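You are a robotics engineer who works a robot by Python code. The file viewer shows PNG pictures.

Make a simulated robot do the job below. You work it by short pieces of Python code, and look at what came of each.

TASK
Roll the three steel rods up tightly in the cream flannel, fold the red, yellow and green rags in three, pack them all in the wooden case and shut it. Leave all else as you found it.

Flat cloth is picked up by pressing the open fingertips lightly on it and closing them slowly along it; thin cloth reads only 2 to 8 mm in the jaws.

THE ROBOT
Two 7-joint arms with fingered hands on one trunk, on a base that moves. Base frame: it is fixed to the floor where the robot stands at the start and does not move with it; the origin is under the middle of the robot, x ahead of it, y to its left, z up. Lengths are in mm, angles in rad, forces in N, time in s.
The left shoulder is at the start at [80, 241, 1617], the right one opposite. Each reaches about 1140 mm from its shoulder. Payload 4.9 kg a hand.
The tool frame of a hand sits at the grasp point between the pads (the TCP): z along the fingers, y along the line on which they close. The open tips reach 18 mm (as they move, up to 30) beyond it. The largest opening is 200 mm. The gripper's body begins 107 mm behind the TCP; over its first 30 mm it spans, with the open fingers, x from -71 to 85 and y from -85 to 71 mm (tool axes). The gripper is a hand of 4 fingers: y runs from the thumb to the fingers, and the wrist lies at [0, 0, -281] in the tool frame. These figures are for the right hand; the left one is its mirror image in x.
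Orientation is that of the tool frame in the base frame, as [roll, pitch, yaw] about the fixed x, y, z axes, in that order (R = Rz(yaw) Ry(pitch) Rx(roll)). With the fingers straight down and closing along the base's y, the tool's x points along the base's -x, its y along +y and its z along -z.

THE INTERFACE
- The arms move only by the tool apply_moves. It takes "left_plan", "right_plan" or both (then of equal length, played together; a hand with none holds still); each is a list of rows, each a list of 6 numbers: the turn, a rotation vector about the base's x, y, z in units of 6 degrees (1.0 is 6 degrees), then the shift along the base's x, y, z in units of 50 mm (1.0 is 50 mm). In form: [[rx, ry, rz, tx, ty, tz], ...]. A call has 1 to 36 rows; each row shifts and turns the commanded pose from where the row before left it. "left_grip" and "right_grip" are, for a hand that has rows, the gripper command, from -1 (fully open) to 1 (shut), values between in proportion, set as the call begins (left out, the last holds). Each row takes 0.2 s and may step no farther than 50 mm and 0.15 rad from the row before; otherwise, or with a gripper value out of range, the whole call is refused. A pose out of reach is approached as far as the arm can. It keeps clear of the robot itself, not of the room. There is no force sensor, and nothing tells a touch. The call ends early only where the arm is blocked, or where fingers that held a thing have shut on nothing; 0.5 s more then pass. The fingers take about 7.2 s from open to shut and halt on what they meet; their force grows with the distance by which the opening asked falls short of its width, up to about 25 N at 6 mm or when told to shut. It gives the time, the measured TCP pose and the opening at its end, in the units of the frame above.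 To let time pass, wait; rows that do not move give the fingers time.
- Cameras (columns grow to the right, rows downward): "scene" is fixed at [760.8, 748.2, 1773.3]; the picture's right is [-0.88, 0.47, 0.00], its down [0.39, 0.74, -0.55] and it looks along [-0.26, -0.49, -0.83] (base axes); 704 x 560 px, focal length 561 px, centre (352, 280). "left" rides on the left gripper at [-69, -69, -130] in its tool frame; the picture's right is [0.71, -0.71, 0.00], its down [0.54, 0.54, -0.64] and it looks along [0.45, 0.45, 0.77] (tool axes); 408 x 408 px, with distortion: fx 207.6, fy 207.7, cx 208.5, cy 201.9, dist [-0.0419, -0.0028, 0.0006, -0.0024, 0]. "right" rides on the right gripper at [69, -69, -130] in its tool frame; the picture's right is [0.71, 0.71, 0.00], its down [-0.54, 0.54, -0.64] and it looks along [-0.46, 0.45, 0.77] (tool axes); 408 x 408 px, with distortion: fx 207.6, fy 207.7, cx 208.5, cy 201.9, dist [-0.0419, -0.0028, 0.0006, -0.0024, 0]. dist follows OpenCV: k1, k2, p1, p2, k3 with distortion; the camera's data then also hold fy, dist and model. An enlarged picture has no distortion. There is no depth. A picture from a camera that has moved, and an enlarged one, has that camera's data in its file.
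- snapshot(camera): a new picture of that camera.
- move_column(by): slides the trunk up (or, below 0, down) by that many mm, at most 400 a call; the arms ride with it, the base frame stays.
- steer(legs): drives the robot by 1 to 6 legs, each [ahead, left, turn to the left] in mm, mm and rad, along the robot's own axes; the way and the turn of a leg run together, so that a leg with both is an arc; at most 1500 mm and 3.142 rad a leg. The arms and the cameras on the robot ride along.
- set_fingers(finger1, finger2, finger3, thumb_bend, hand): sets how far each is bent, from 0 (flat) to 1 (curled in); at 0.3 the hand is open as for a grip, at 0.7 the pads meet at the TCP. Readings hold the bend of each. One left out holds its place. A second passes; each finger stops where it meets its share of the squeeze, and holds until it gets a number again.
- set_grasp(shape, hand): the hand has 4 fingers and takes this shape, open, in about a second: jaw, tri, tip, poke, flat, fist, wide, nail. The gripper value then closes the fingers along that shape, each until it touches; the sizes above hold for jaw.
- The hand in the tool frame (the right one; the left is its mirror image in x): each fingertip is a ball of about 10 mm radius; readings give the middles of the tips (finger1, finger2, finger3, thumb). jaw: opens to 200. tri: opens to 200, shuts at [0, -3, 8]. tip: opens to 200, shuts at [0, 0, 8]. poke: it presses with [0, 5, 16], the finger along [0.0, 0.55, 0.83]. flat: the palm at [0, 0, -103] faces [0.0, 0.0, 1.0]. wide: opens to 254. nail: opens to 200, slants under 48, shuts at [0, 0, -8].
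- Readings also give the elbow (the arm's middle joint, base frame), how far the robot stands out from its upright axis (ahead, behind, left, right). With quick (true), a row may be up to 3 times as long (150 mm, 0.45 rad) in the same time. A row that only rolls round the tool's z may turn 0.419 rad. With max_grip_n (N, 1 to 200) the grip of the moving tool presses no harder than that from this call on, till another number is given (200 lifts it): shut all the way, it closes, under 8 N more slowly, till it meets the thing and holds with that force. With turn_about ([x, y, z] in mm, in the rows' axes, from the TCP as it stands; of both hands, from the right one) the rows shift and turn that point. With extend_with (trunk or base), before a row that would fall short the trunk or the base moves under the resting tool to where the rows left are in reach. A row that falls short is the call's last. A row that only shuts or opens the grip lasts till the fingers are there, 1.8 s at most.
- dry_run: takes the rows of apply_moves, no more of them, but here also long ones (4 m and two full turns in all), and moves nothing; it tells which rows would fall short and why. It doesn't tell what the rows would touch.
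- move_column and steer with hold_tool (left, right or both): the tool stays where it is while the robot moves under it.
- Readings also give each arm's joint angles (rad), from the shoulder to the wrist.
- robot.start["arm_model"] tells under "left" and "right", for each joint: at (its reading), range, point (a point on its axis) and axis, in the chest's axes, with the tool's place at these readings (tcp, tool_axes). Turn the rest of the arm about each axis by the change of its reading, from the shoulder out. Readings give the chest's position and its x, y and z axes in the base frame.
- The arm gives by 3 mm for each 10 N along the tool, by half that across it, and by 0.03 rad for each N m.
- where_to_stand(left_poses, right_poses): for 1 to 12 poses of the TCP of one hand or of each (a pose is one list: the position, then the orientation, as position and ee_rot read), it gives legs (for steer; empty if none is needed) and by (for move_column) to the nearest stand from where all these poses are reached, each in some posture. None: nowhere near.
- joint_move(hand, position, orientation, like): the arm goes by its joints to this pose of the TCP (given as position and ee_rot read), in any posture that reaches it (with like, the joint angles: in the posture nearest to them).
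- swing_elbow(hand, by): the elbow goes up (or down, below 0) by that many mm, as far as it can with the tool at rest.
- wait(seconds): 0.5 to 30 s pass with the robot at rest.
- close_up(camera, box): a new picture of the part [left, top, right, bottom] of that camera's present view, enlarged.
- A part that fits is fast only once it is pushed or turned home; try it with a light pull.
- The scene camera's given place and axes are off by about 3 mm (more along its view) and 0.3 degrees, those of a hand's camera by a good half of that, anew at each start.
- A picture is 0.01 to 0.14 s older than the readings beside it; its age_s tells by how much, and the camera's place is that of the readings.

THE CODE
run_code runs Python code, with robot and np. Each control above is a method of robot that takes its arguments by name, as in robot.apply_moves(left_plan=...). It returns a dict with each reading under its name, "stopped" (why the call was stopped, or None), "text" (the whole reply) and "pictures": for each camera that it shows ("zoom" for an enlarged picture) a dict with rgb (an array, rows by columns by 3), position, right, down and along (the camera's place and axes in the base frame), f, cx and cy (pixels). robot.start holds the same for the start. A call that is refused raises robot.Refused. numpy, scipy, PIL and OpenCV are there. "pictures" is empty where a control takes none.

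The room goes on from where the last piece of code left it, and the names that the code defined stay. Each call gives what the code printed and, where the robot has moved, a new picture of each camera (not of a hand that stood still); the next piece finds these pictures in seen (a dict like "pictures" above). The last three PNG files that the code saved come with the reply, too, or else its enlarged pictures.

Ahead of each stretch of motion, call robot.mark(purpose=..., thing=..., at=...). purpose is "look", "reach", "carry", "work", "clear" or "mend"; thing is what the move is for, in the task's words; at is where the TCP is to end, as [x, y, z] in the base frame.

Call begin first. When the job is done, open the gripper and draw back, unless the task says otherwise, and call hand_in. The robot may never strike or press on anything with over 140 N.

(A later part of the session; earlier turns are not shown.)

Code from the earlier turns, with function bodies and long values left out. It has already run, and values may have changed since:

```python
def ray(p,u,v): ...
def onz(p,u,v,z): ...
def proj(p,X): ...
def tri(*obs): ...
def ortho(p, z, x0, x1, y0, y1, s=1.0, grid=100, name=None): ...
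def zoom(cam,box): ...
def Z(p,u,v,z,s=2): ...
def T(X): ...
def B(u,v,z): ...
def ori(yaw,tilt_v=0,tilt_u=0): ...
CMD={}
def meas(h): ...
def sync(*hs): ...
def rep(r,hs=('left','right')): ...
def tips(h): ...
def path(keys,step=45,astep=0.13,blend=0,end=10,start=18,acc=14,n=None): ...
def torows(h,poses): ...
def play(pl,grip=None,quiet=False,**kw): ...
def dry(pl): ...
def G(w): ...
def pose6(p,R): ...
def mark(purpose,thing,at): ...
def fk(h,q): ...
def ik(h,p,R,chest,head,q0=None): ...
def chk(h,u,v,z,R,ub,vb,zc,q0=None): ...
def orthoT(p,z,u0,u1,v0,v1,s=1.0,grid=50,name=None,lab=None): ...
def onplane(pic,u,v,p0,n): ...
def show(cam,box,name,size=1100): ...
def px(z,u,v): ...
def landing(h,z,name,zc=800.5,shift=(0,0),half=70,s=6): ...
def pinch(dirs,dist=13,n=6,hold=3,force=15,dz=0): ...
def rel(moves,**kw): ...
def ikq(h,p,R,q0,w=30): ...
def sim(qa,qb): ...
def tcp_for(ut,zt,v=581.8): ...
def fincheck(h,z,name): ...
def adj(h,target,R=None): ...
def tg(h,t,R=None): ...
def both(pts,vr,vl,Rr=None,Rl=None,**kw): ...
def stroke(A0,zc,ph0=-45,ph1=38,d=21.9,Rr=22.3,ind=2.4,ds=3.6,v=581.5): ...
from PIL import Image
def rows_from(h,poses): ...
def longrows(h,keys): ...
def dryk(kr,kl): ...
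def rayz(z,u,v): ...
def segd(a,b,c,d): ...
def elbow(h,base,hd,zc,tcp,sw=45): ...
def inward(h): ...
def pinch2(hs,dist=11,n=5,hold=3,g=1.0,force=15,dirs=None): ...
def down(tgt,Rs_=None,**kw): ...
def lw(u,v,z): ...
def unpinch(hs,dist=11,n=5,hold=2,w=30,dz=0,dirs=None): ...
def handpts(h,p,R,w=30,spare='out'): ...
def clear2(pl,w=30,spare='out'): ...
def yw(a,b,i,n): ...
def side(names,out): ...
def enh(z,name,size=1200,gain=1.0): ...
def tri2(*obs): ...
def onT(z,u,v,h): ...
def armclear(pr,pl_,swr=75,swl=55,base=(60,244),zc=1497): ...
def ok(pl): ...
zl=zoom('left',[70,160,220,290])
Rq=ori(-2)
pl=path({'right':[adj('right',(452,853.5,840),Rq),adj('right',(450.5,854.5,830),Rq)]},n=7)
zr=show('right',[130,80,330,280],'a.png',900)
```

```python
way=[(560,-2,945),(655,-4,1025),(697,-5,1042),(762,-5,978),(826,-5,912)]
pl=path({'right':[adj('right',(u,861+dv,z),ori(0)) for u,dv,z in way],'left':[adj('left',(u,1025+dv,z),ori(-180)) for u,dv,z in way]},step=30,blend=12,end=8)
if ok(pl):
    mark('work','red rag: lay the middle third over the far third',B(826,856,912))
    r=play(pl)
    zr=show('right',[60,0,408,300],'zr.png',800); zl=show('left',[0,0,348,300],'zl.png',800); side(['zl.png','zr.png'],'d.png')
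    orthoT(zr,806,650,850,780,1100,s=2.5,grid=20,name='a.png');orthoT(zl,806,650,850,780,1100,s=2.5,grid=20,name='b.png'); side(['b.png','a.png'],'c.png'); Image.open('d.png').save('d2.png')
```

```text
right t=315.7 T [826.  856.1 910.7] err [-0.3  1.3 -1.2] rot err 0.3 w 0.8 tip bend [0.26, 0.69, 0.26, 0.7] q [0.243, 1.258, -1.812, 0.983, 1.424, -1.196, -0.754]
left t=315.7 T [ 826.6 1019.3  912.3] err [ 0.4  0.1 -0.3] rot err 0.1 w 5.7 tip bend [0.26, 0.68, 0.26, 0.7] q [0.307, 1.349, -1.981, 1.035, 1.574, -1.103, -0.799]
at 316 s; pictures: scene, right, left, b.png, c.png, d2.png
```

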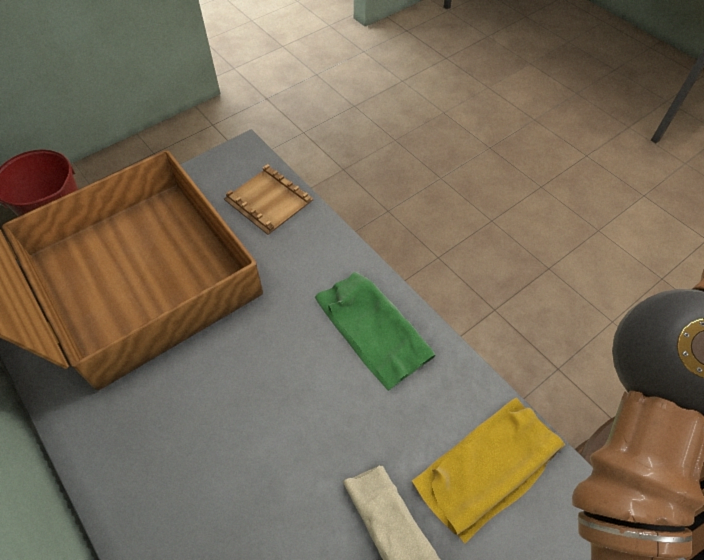

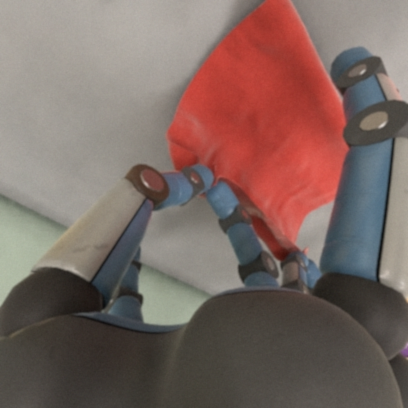

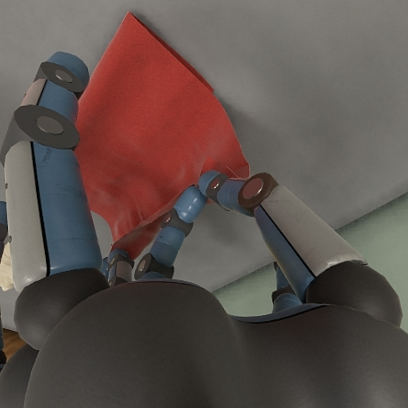

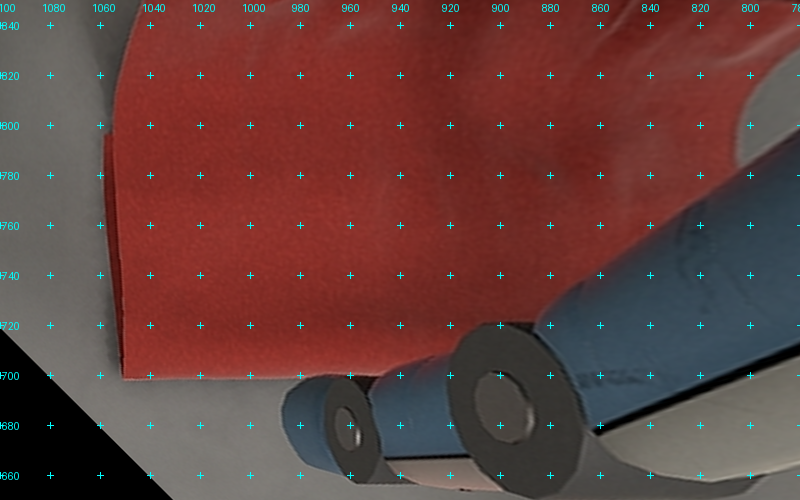

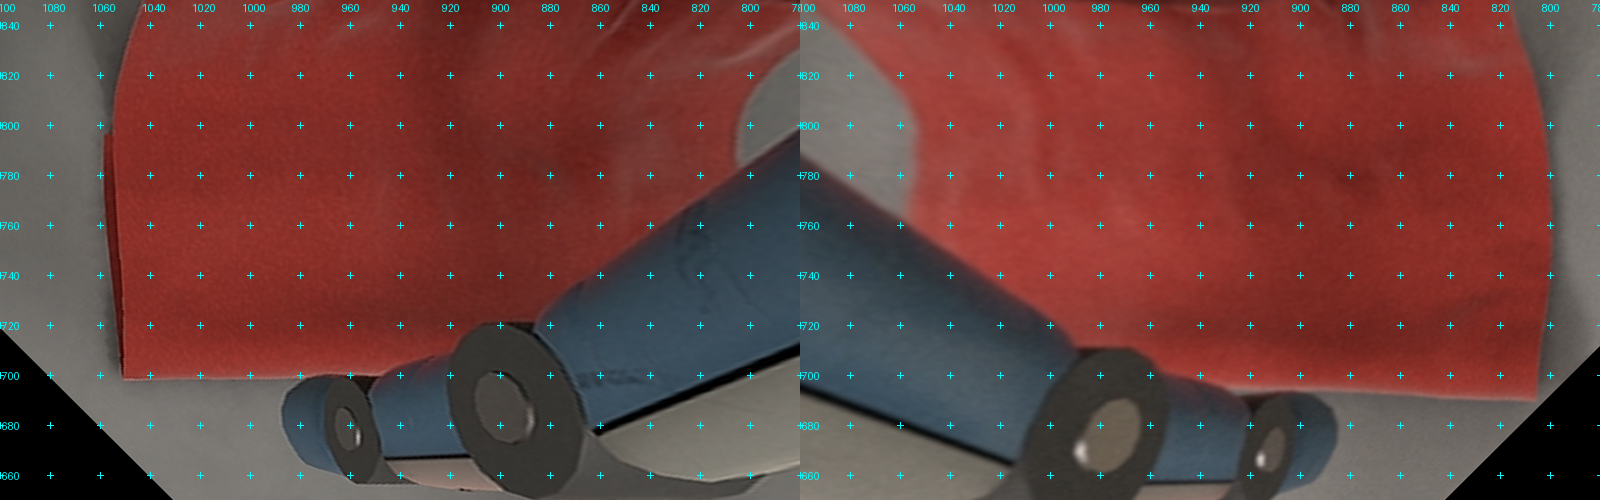

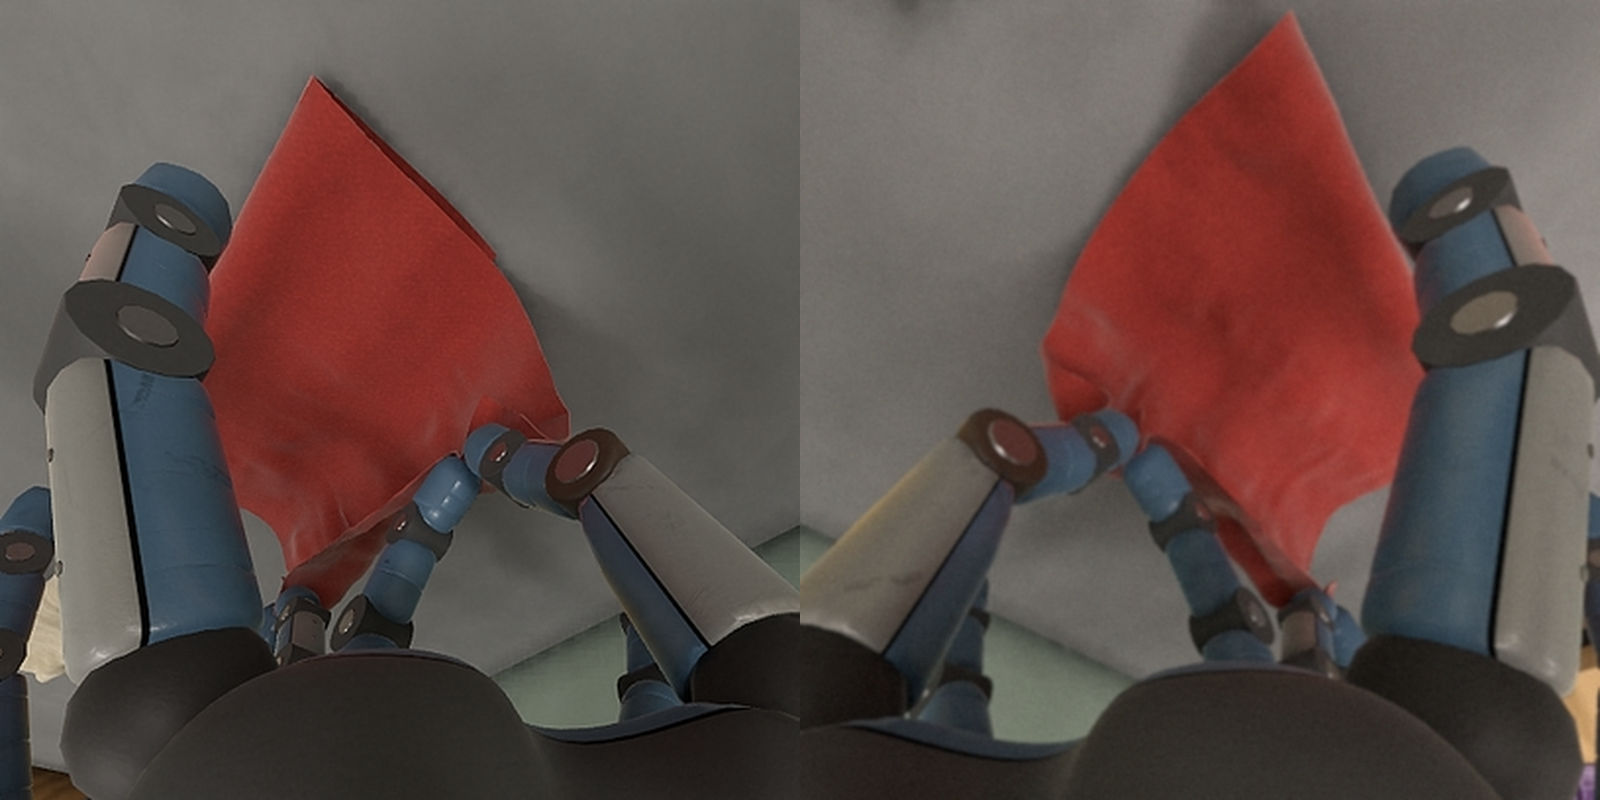

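```python
way=[(760,978),(700,1038),(668,1026),(742,976),(816,908)]
pl=path({'right':[adj('right',(u+2,855,z)) for u,z in way],'left':[adj('left',(u-2,1019,z)) for u,z in way]},step=28,blend=4,end=8)
print([tuple(T(p[0])[[0,2]].round()) for p in pl['right']])
mark('mend','red rag: lay the middle third again, 13 mm nearer',B(818,855,908))
r=play(pl)
zr=show('right',[60,0,408,300],'zr.png',800); zl=show('left',[0,0,348,300],'zl.png',800); side(['zl.png','zr.png'],'d.png')
orthoT(zr,806,650,850,780,1100,s=2.5,grid=20,name='a.png');orthoT(zl,806,650,850,780,1100,s=2.5,grid=20,name='b.png'); side(['b.png','a.png'],'c.png'); Image.open('d.png').save('d2.png')
```

```text
[(np.float64(814.0), np.float64(924.0)), (np.float64(796.0), np.float64(944.0)), (np.float64(777.0), np.float64(963.0)), (np.float64(759.0), np.float64(983.0)), (np.float64(739.0), np.float64(1002.0)), (np.float64(720.0), np.float64(1022.0)), (np.float64(700.0), np.float64(1038.0)), (np.float64(675.0), np.float64(1029.0)), (np.float64(689.0), np.float64(1014.0)), (np.float64(712.0), np.float64(999.0)), (np.float64(735.0), np.float64(983.0)), (np.float64(756.0), np.float64(966.0)), (np.float64(776.0), np.float64(948.0)), (np.float64(797.0), np.float64(929.0)), (np.float64(812.0), np.float64(915.0)), (np.float64(818.0), np.float64(909.0))]
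right t=319.4 T [818.3 854.8 908.2] err [ 0.1  1.  -1. ] rot err 0.3 w 0.8 tip bend [0.26, 0.69, 0.26, 0.7] q [0.255, 1.262, -1.829, 1.011, 1.428, -1.192, -0.738]
left t=319.4 T [ 814.1 1019.9  908.3] err [ 0.6  1.  -0. ] rot err 0.1 w 5.7 tip bend [0.26, 0.68, 0.26, 0.7] q [0.328, 1.353, -1.998, 1.087, 1.562, -1.091, -0.764]
at 319 s; pictures: scene, right, left, b.png, c.png, d2.png
```

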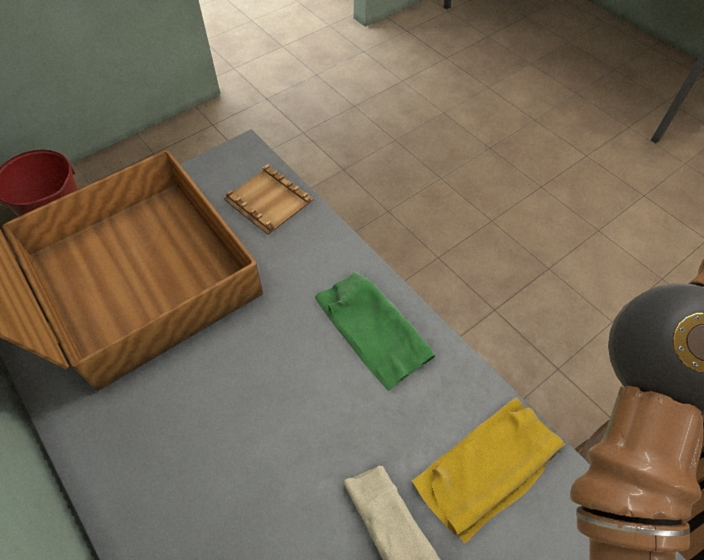

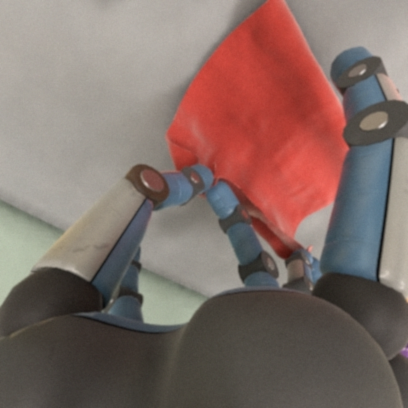

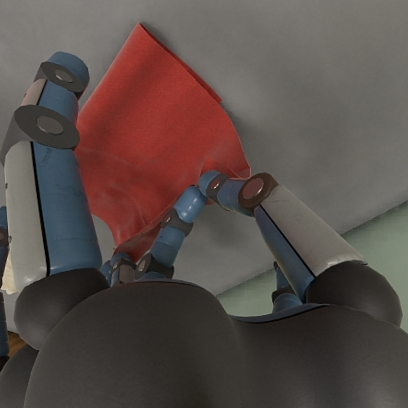

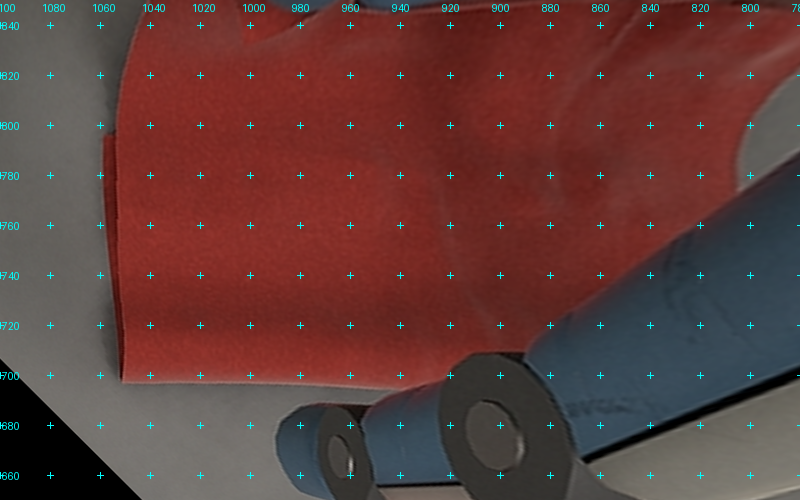

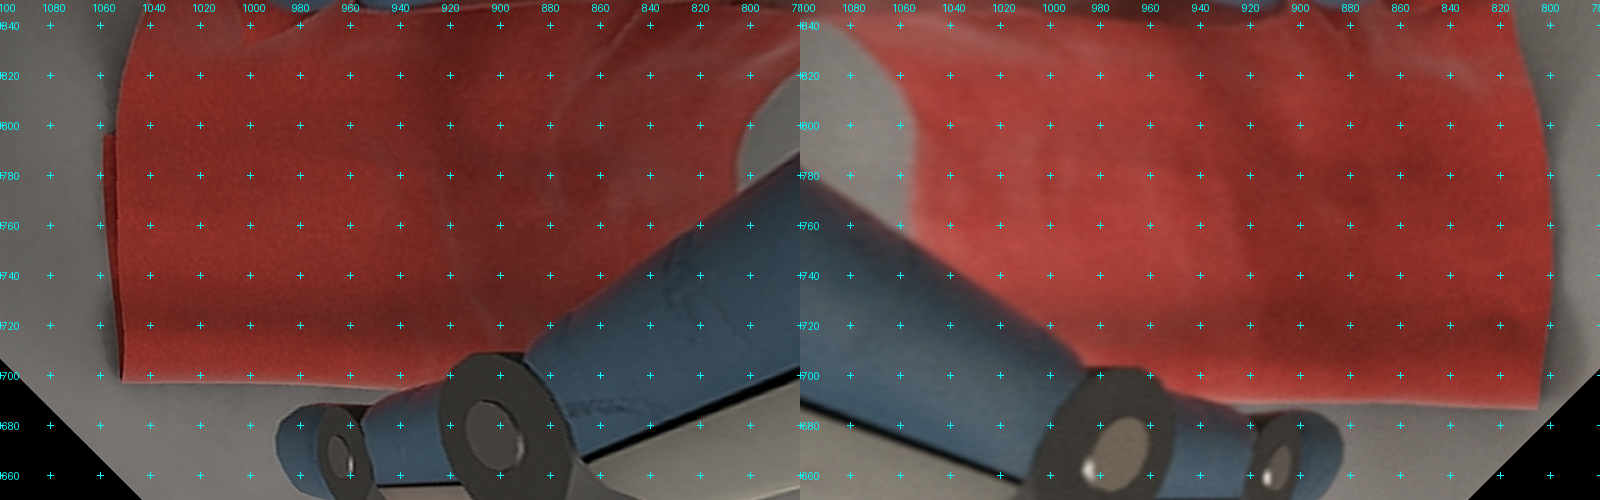

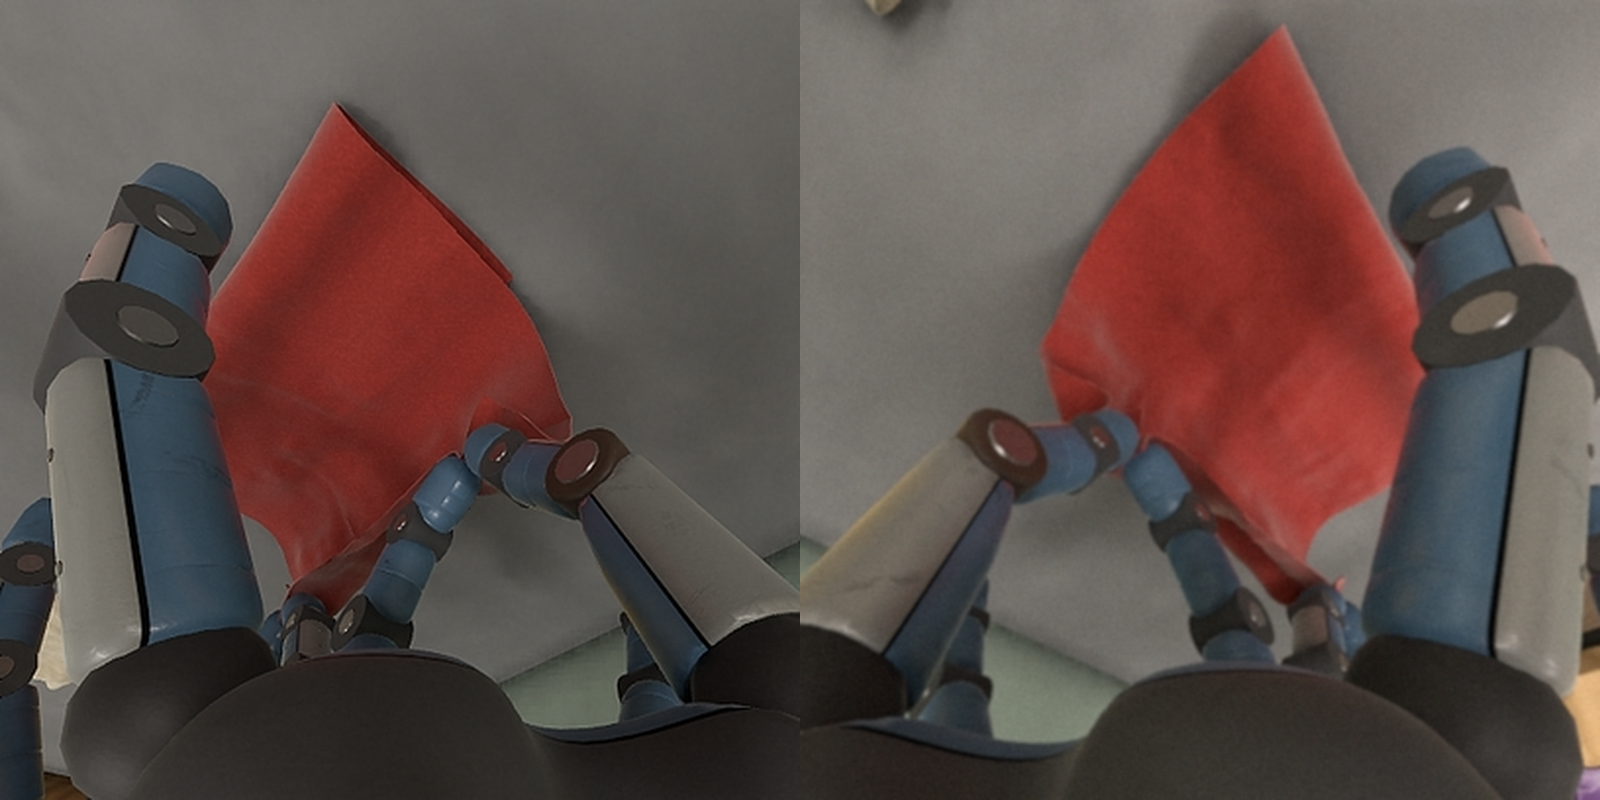

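```python
way=[(762,872),(718,854),(697,849),(702,828)]
pl=path({'right':[adj('right',(u-3,850,z)) for u,z in way],'left':[adj('left',(u+3,1014.5,z)) for u,z in way]},step=22,blend=5,end=6)
mark('work','red rag: lay the last third on top',B(699,850,828))
r=play(pl)
zr=show('right',[60,60,408,340],'zr.png',800); zl=show('left',[0,60,348,340],'zl.png',800); side(['zl.png','zr.png'],'d.png')
orthoT(zr,808,650,850,780,1100,s=2.5,grid=20,name='a.png');orthoT(zl,808,650,850,780,1100,s=2.5,grid=20,name='b.png'); side(['b.png','a.png'],'c.png'); Image.open('d.png').save('d2.png')
```

```text
right t=321.8 T [698.4 850.6 828.5] err [-0.5  1.6 -0.5] rot err 0.2 w 0.8 tip bend [0.26, 0.69, 0.26, 0.7] q [0.401, 1.18, -1.986, 1.337, 1.241, -1.101, -0.461]
left t=321.8 T [ 704.3 1013.8  828.6] err [-0.1  0.3  0.6] rot err 0.2 w 5.7 tip bend [0.26, 0.68, 0.26, 0.7] q [0.414, 1.297, -2.143, 1.354, 1.377, -0.965, -0.489]
at 322 s; pictures: scene, right, left, b.png, c.png, d2.png
```

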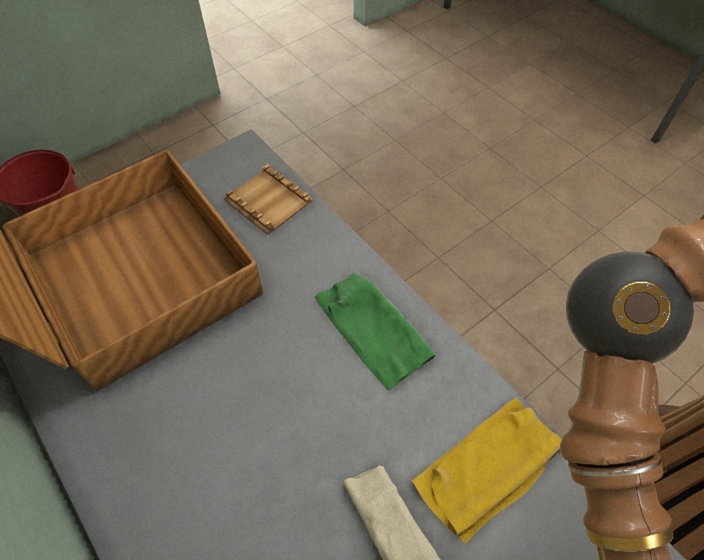

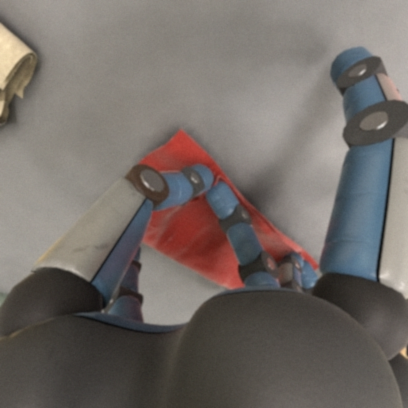

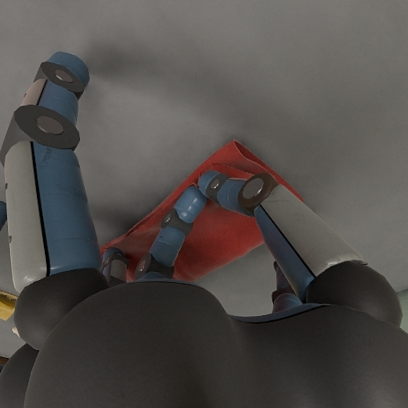

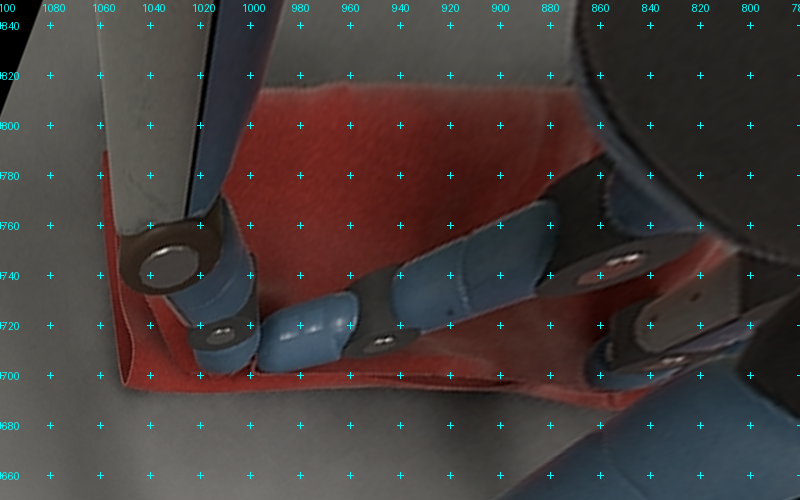

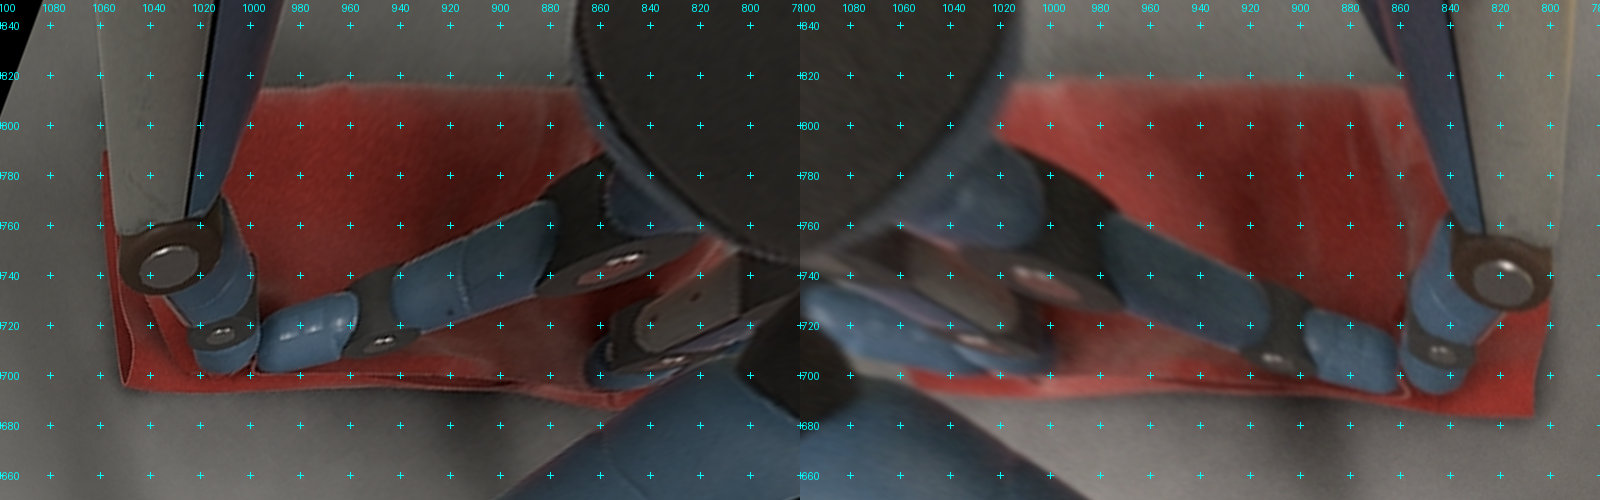

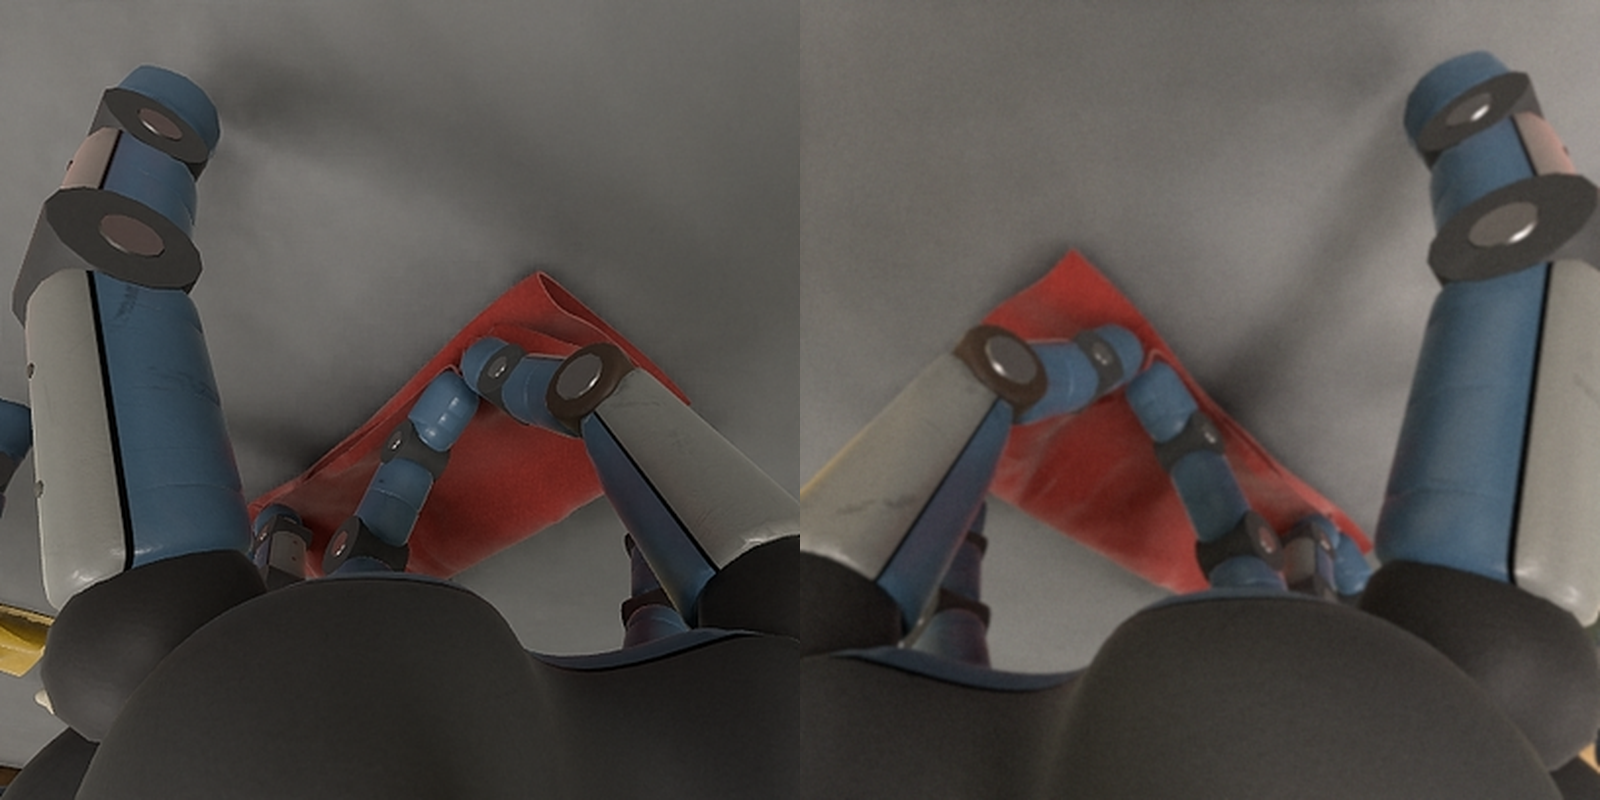

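```python
mark('clear','red rag: let go',B(720,838,880))
r=down({'right':(697,850.6,821.7),'left':(703.5,1013.8,821.7)},n=2)
pr,Rr=CMD['right'];pl0,Rl=CMD['left']
F=(.15,.3,.45,.6,.75,.9,1,1,1)
r=play({'right':[(pr+B(0,-12*f,0),Rr) for f in F],'left':[(pl0+B(0,10*f,0),Rl) for f in F]},grip={'right':G(36),'left':G(33)})
r=play(rel({'right':[(0,0,25),(40,0,50)],'left':[(0,0,25),(36,0,50)]},blend=12))
zr=show('right',[60,0,408,340],'zr.png',800); zl=show('left',[0,0,348,340],'zl.png',800); side(['zl.png','zr.png'],'d.png')
orthoT(zr,808,650,850,780,1100,s=2.5,grid=20,name='a.png');orthoT(zl,808,650,850,780,1100,s=2.5,grid=20,name='b.png'); side(['b.png','a.png'],'c.png'); Image.open('d.png').save('d2.png')
```

```text
right t=322.6 T [697.4 850.5 821.9] err [-0.2  1.5 -0.3] rot err 0.3 w 0.8 tip bend [0.26, 0.69, 0.26, 0.7] q [0.398, 1.169, -1.99, 1.326, 1.234, -1.094, -0.464]
left t=322.6 T [ 703.6 1013.8  821.3] err [-0.   0.3  0.2] rot err 0.1 w 5.7 tip bend [0.26, 0.68, 0.26, 0.7] q [0.41, 1.283, -2.145, 1.34, 1.372, -0.96, -0.494]
right t=324.9 T [697.1 838.4 821.6] err [-0.4  1.4 -0.6] rot err 0.2 w 36.3 tip bend [0.0, 0.63, 0.0, 0.63] q [0.422, 1.171, -1.993, 1.339, 1.229, -1.094, -0.475]
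left t=324.9 T [ 703.2 1023.8  821.3] err [-0.4  0.3  0.2] rot err 0.1 w 30.8 tip bend [0.17, 0.67, 0.13, 0.63] q [0.429, 1.285, -2.149, 1.349, 1.367, -0.958, -0.503]
right t=326.2 T [737.  838.4 871.5] err [-0.5  1.4 -0.7] rot err 0.2 w 36.3 tip bend [0.0, 0.63, 0.0, 0.63] q [0.4, 1.241, -1.941, 1.306, 1.316, -1.141, -0.538]
left t=326.2 T [ 739.2 1024.6  871.4] err [-0.4  1.   0.3] rot err 0.1 w 33.4 tip bend [0.0, 0.63, 0.0, 0.63] q [0.419, 1.351, -2.1, 1.332, 1.452, -1.011, -0.567]
at 326 s; pictures: scene, right, left, b.png, c.png, d2.png
```

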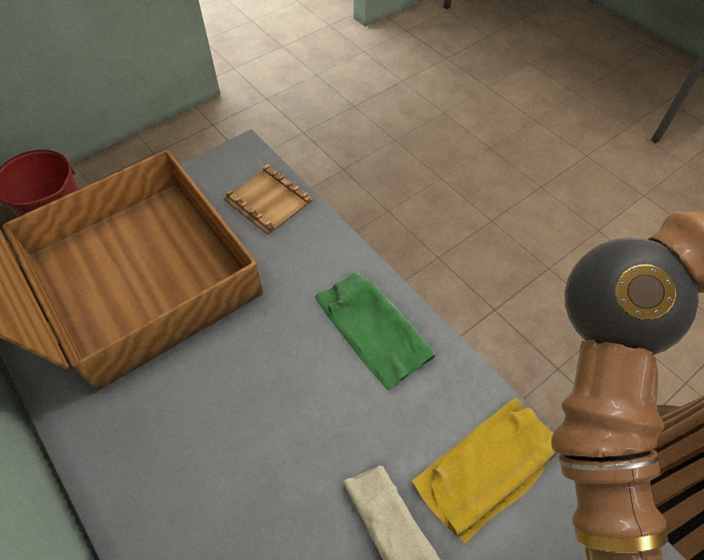

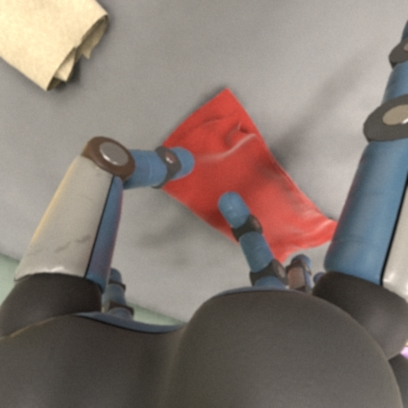

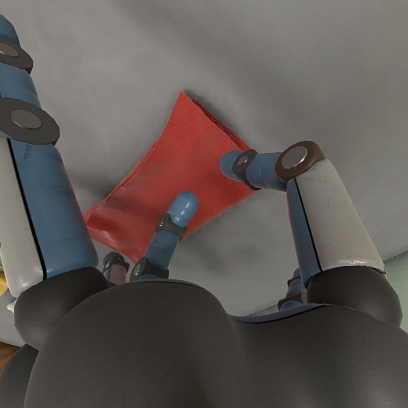

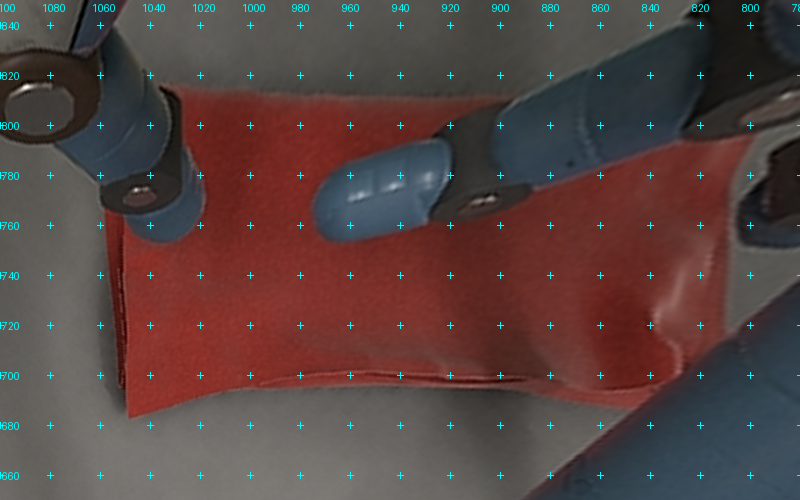

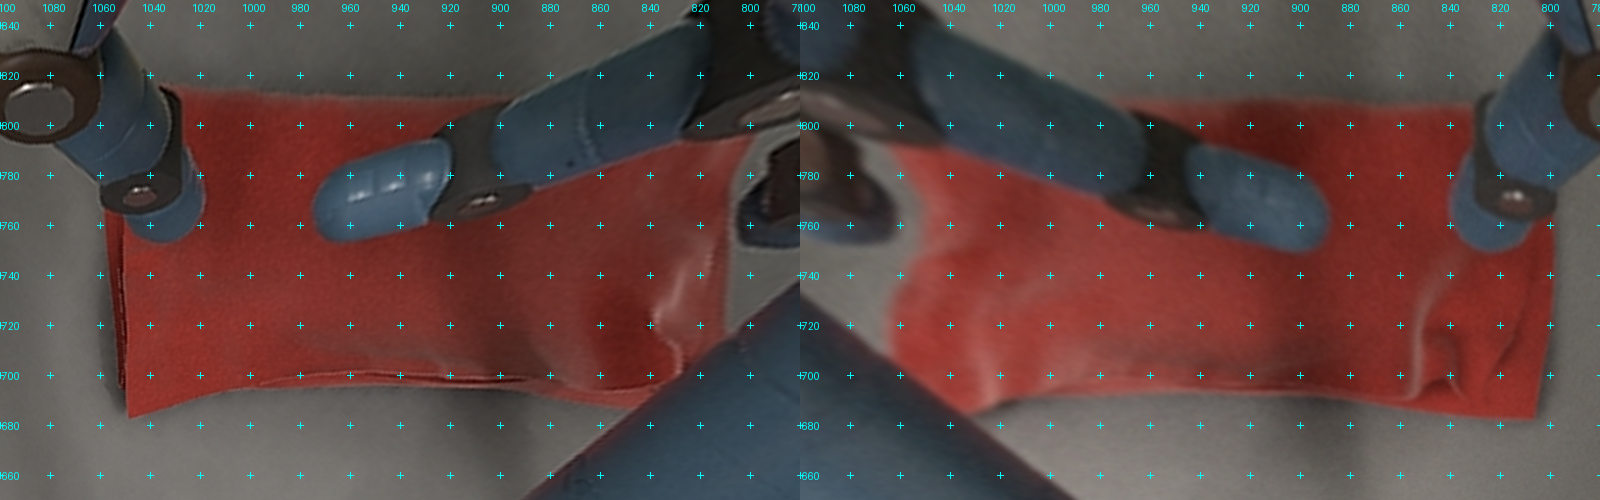

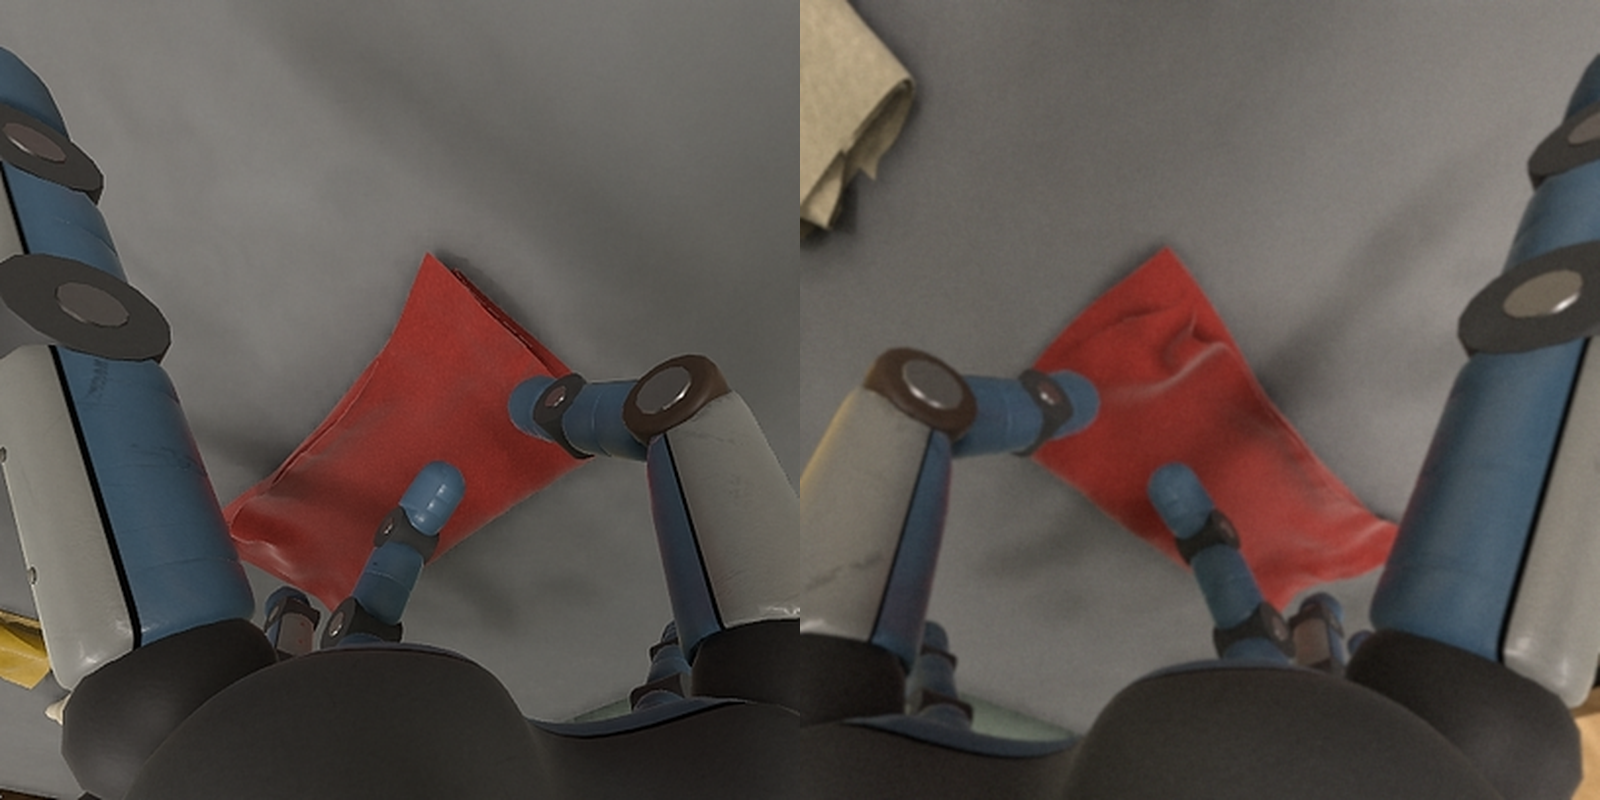

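```python
zc_=show('scene',[0,135,280,400],'zc.png',1400)
orthoT(zc_,907,610,1060,-400,40,s=2.6,grid=20,name='oc.png')
orthoT(zc_,810,610,1060,-400,40,s=2.6,grid=20,name='of.png')
```

```text
at 326 s; pictures: zc.png, oc.png, of.png
```

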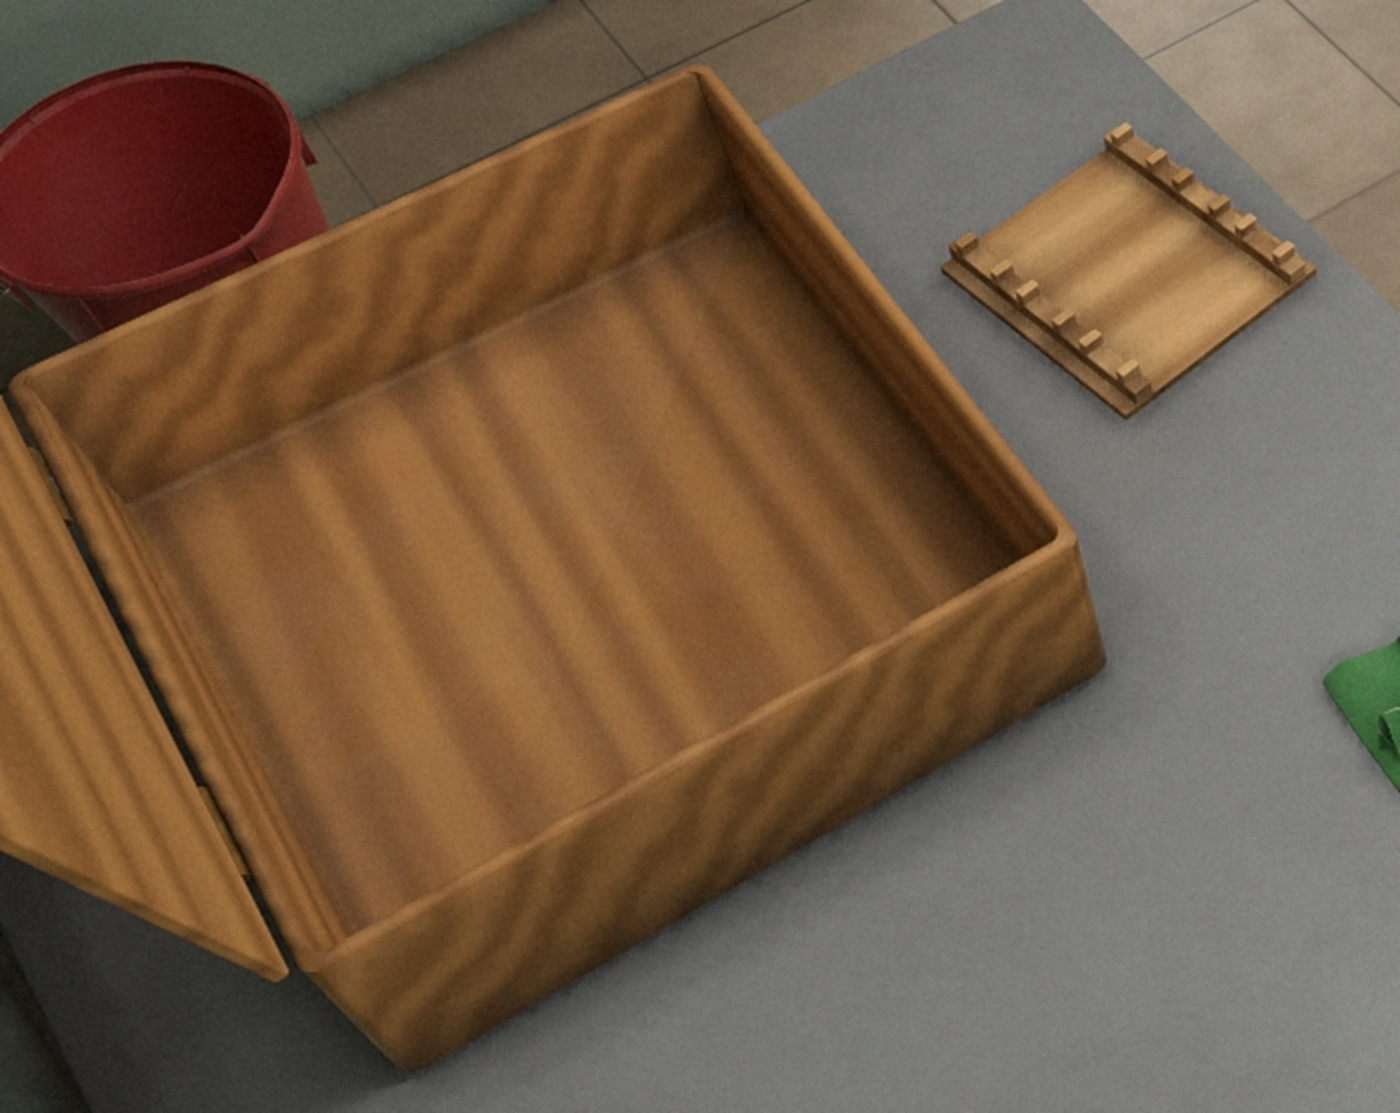

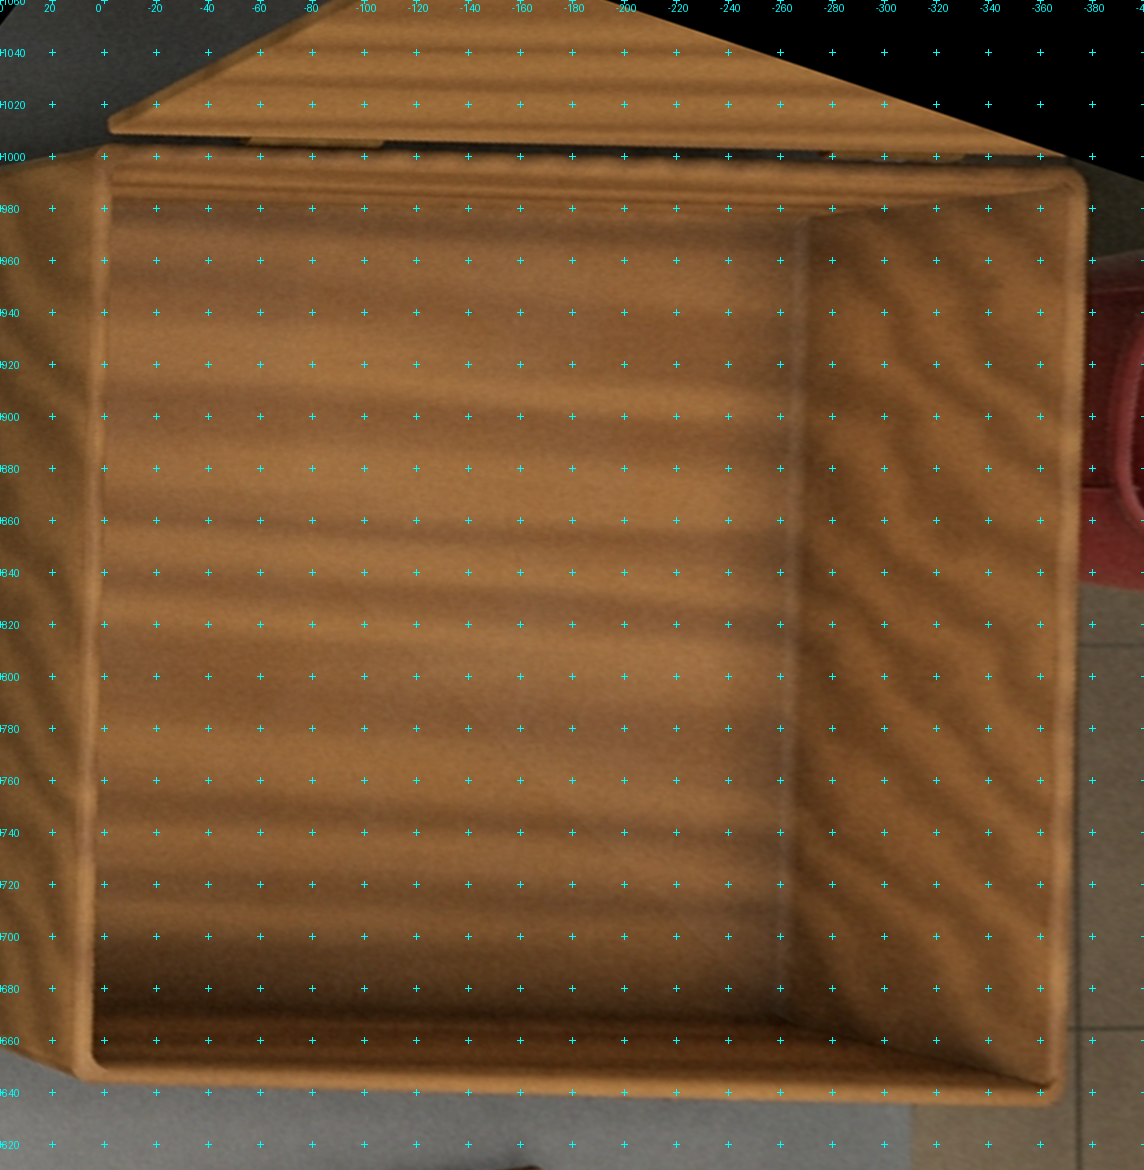

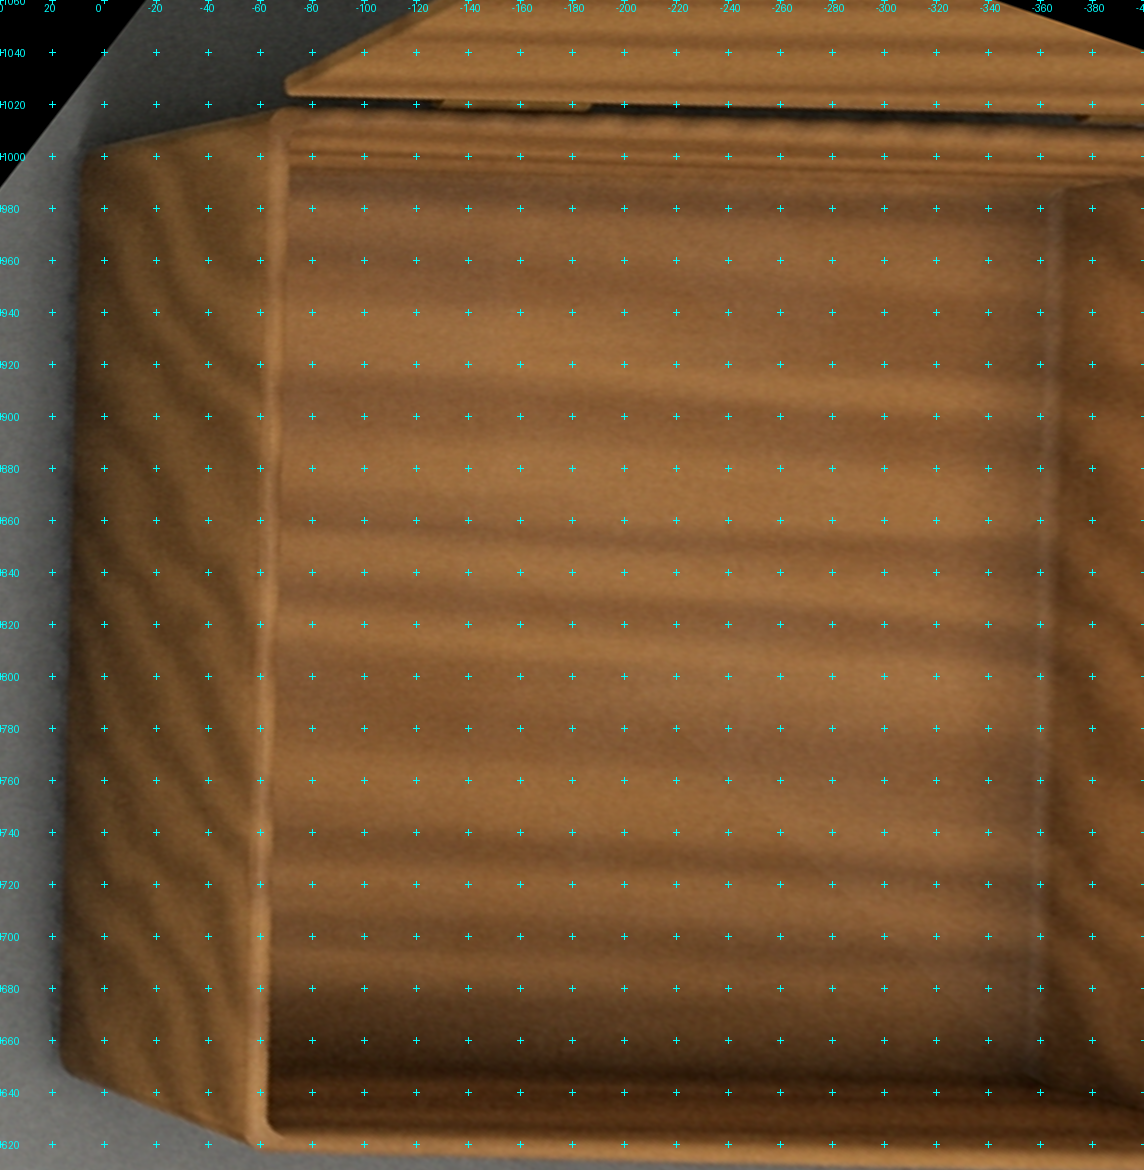

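```python
import inspect
p = robot.snapshot(camera='scene')
from PIL import Image
Image.fromarray(p['pictures']['scene']['rgb']).resize((1408,1120), Image.LANCZOS).save('scene_now.png')
print(p['text'][:3000])
```

```text
taken
at 326 s; pictures: scene_now.png
```

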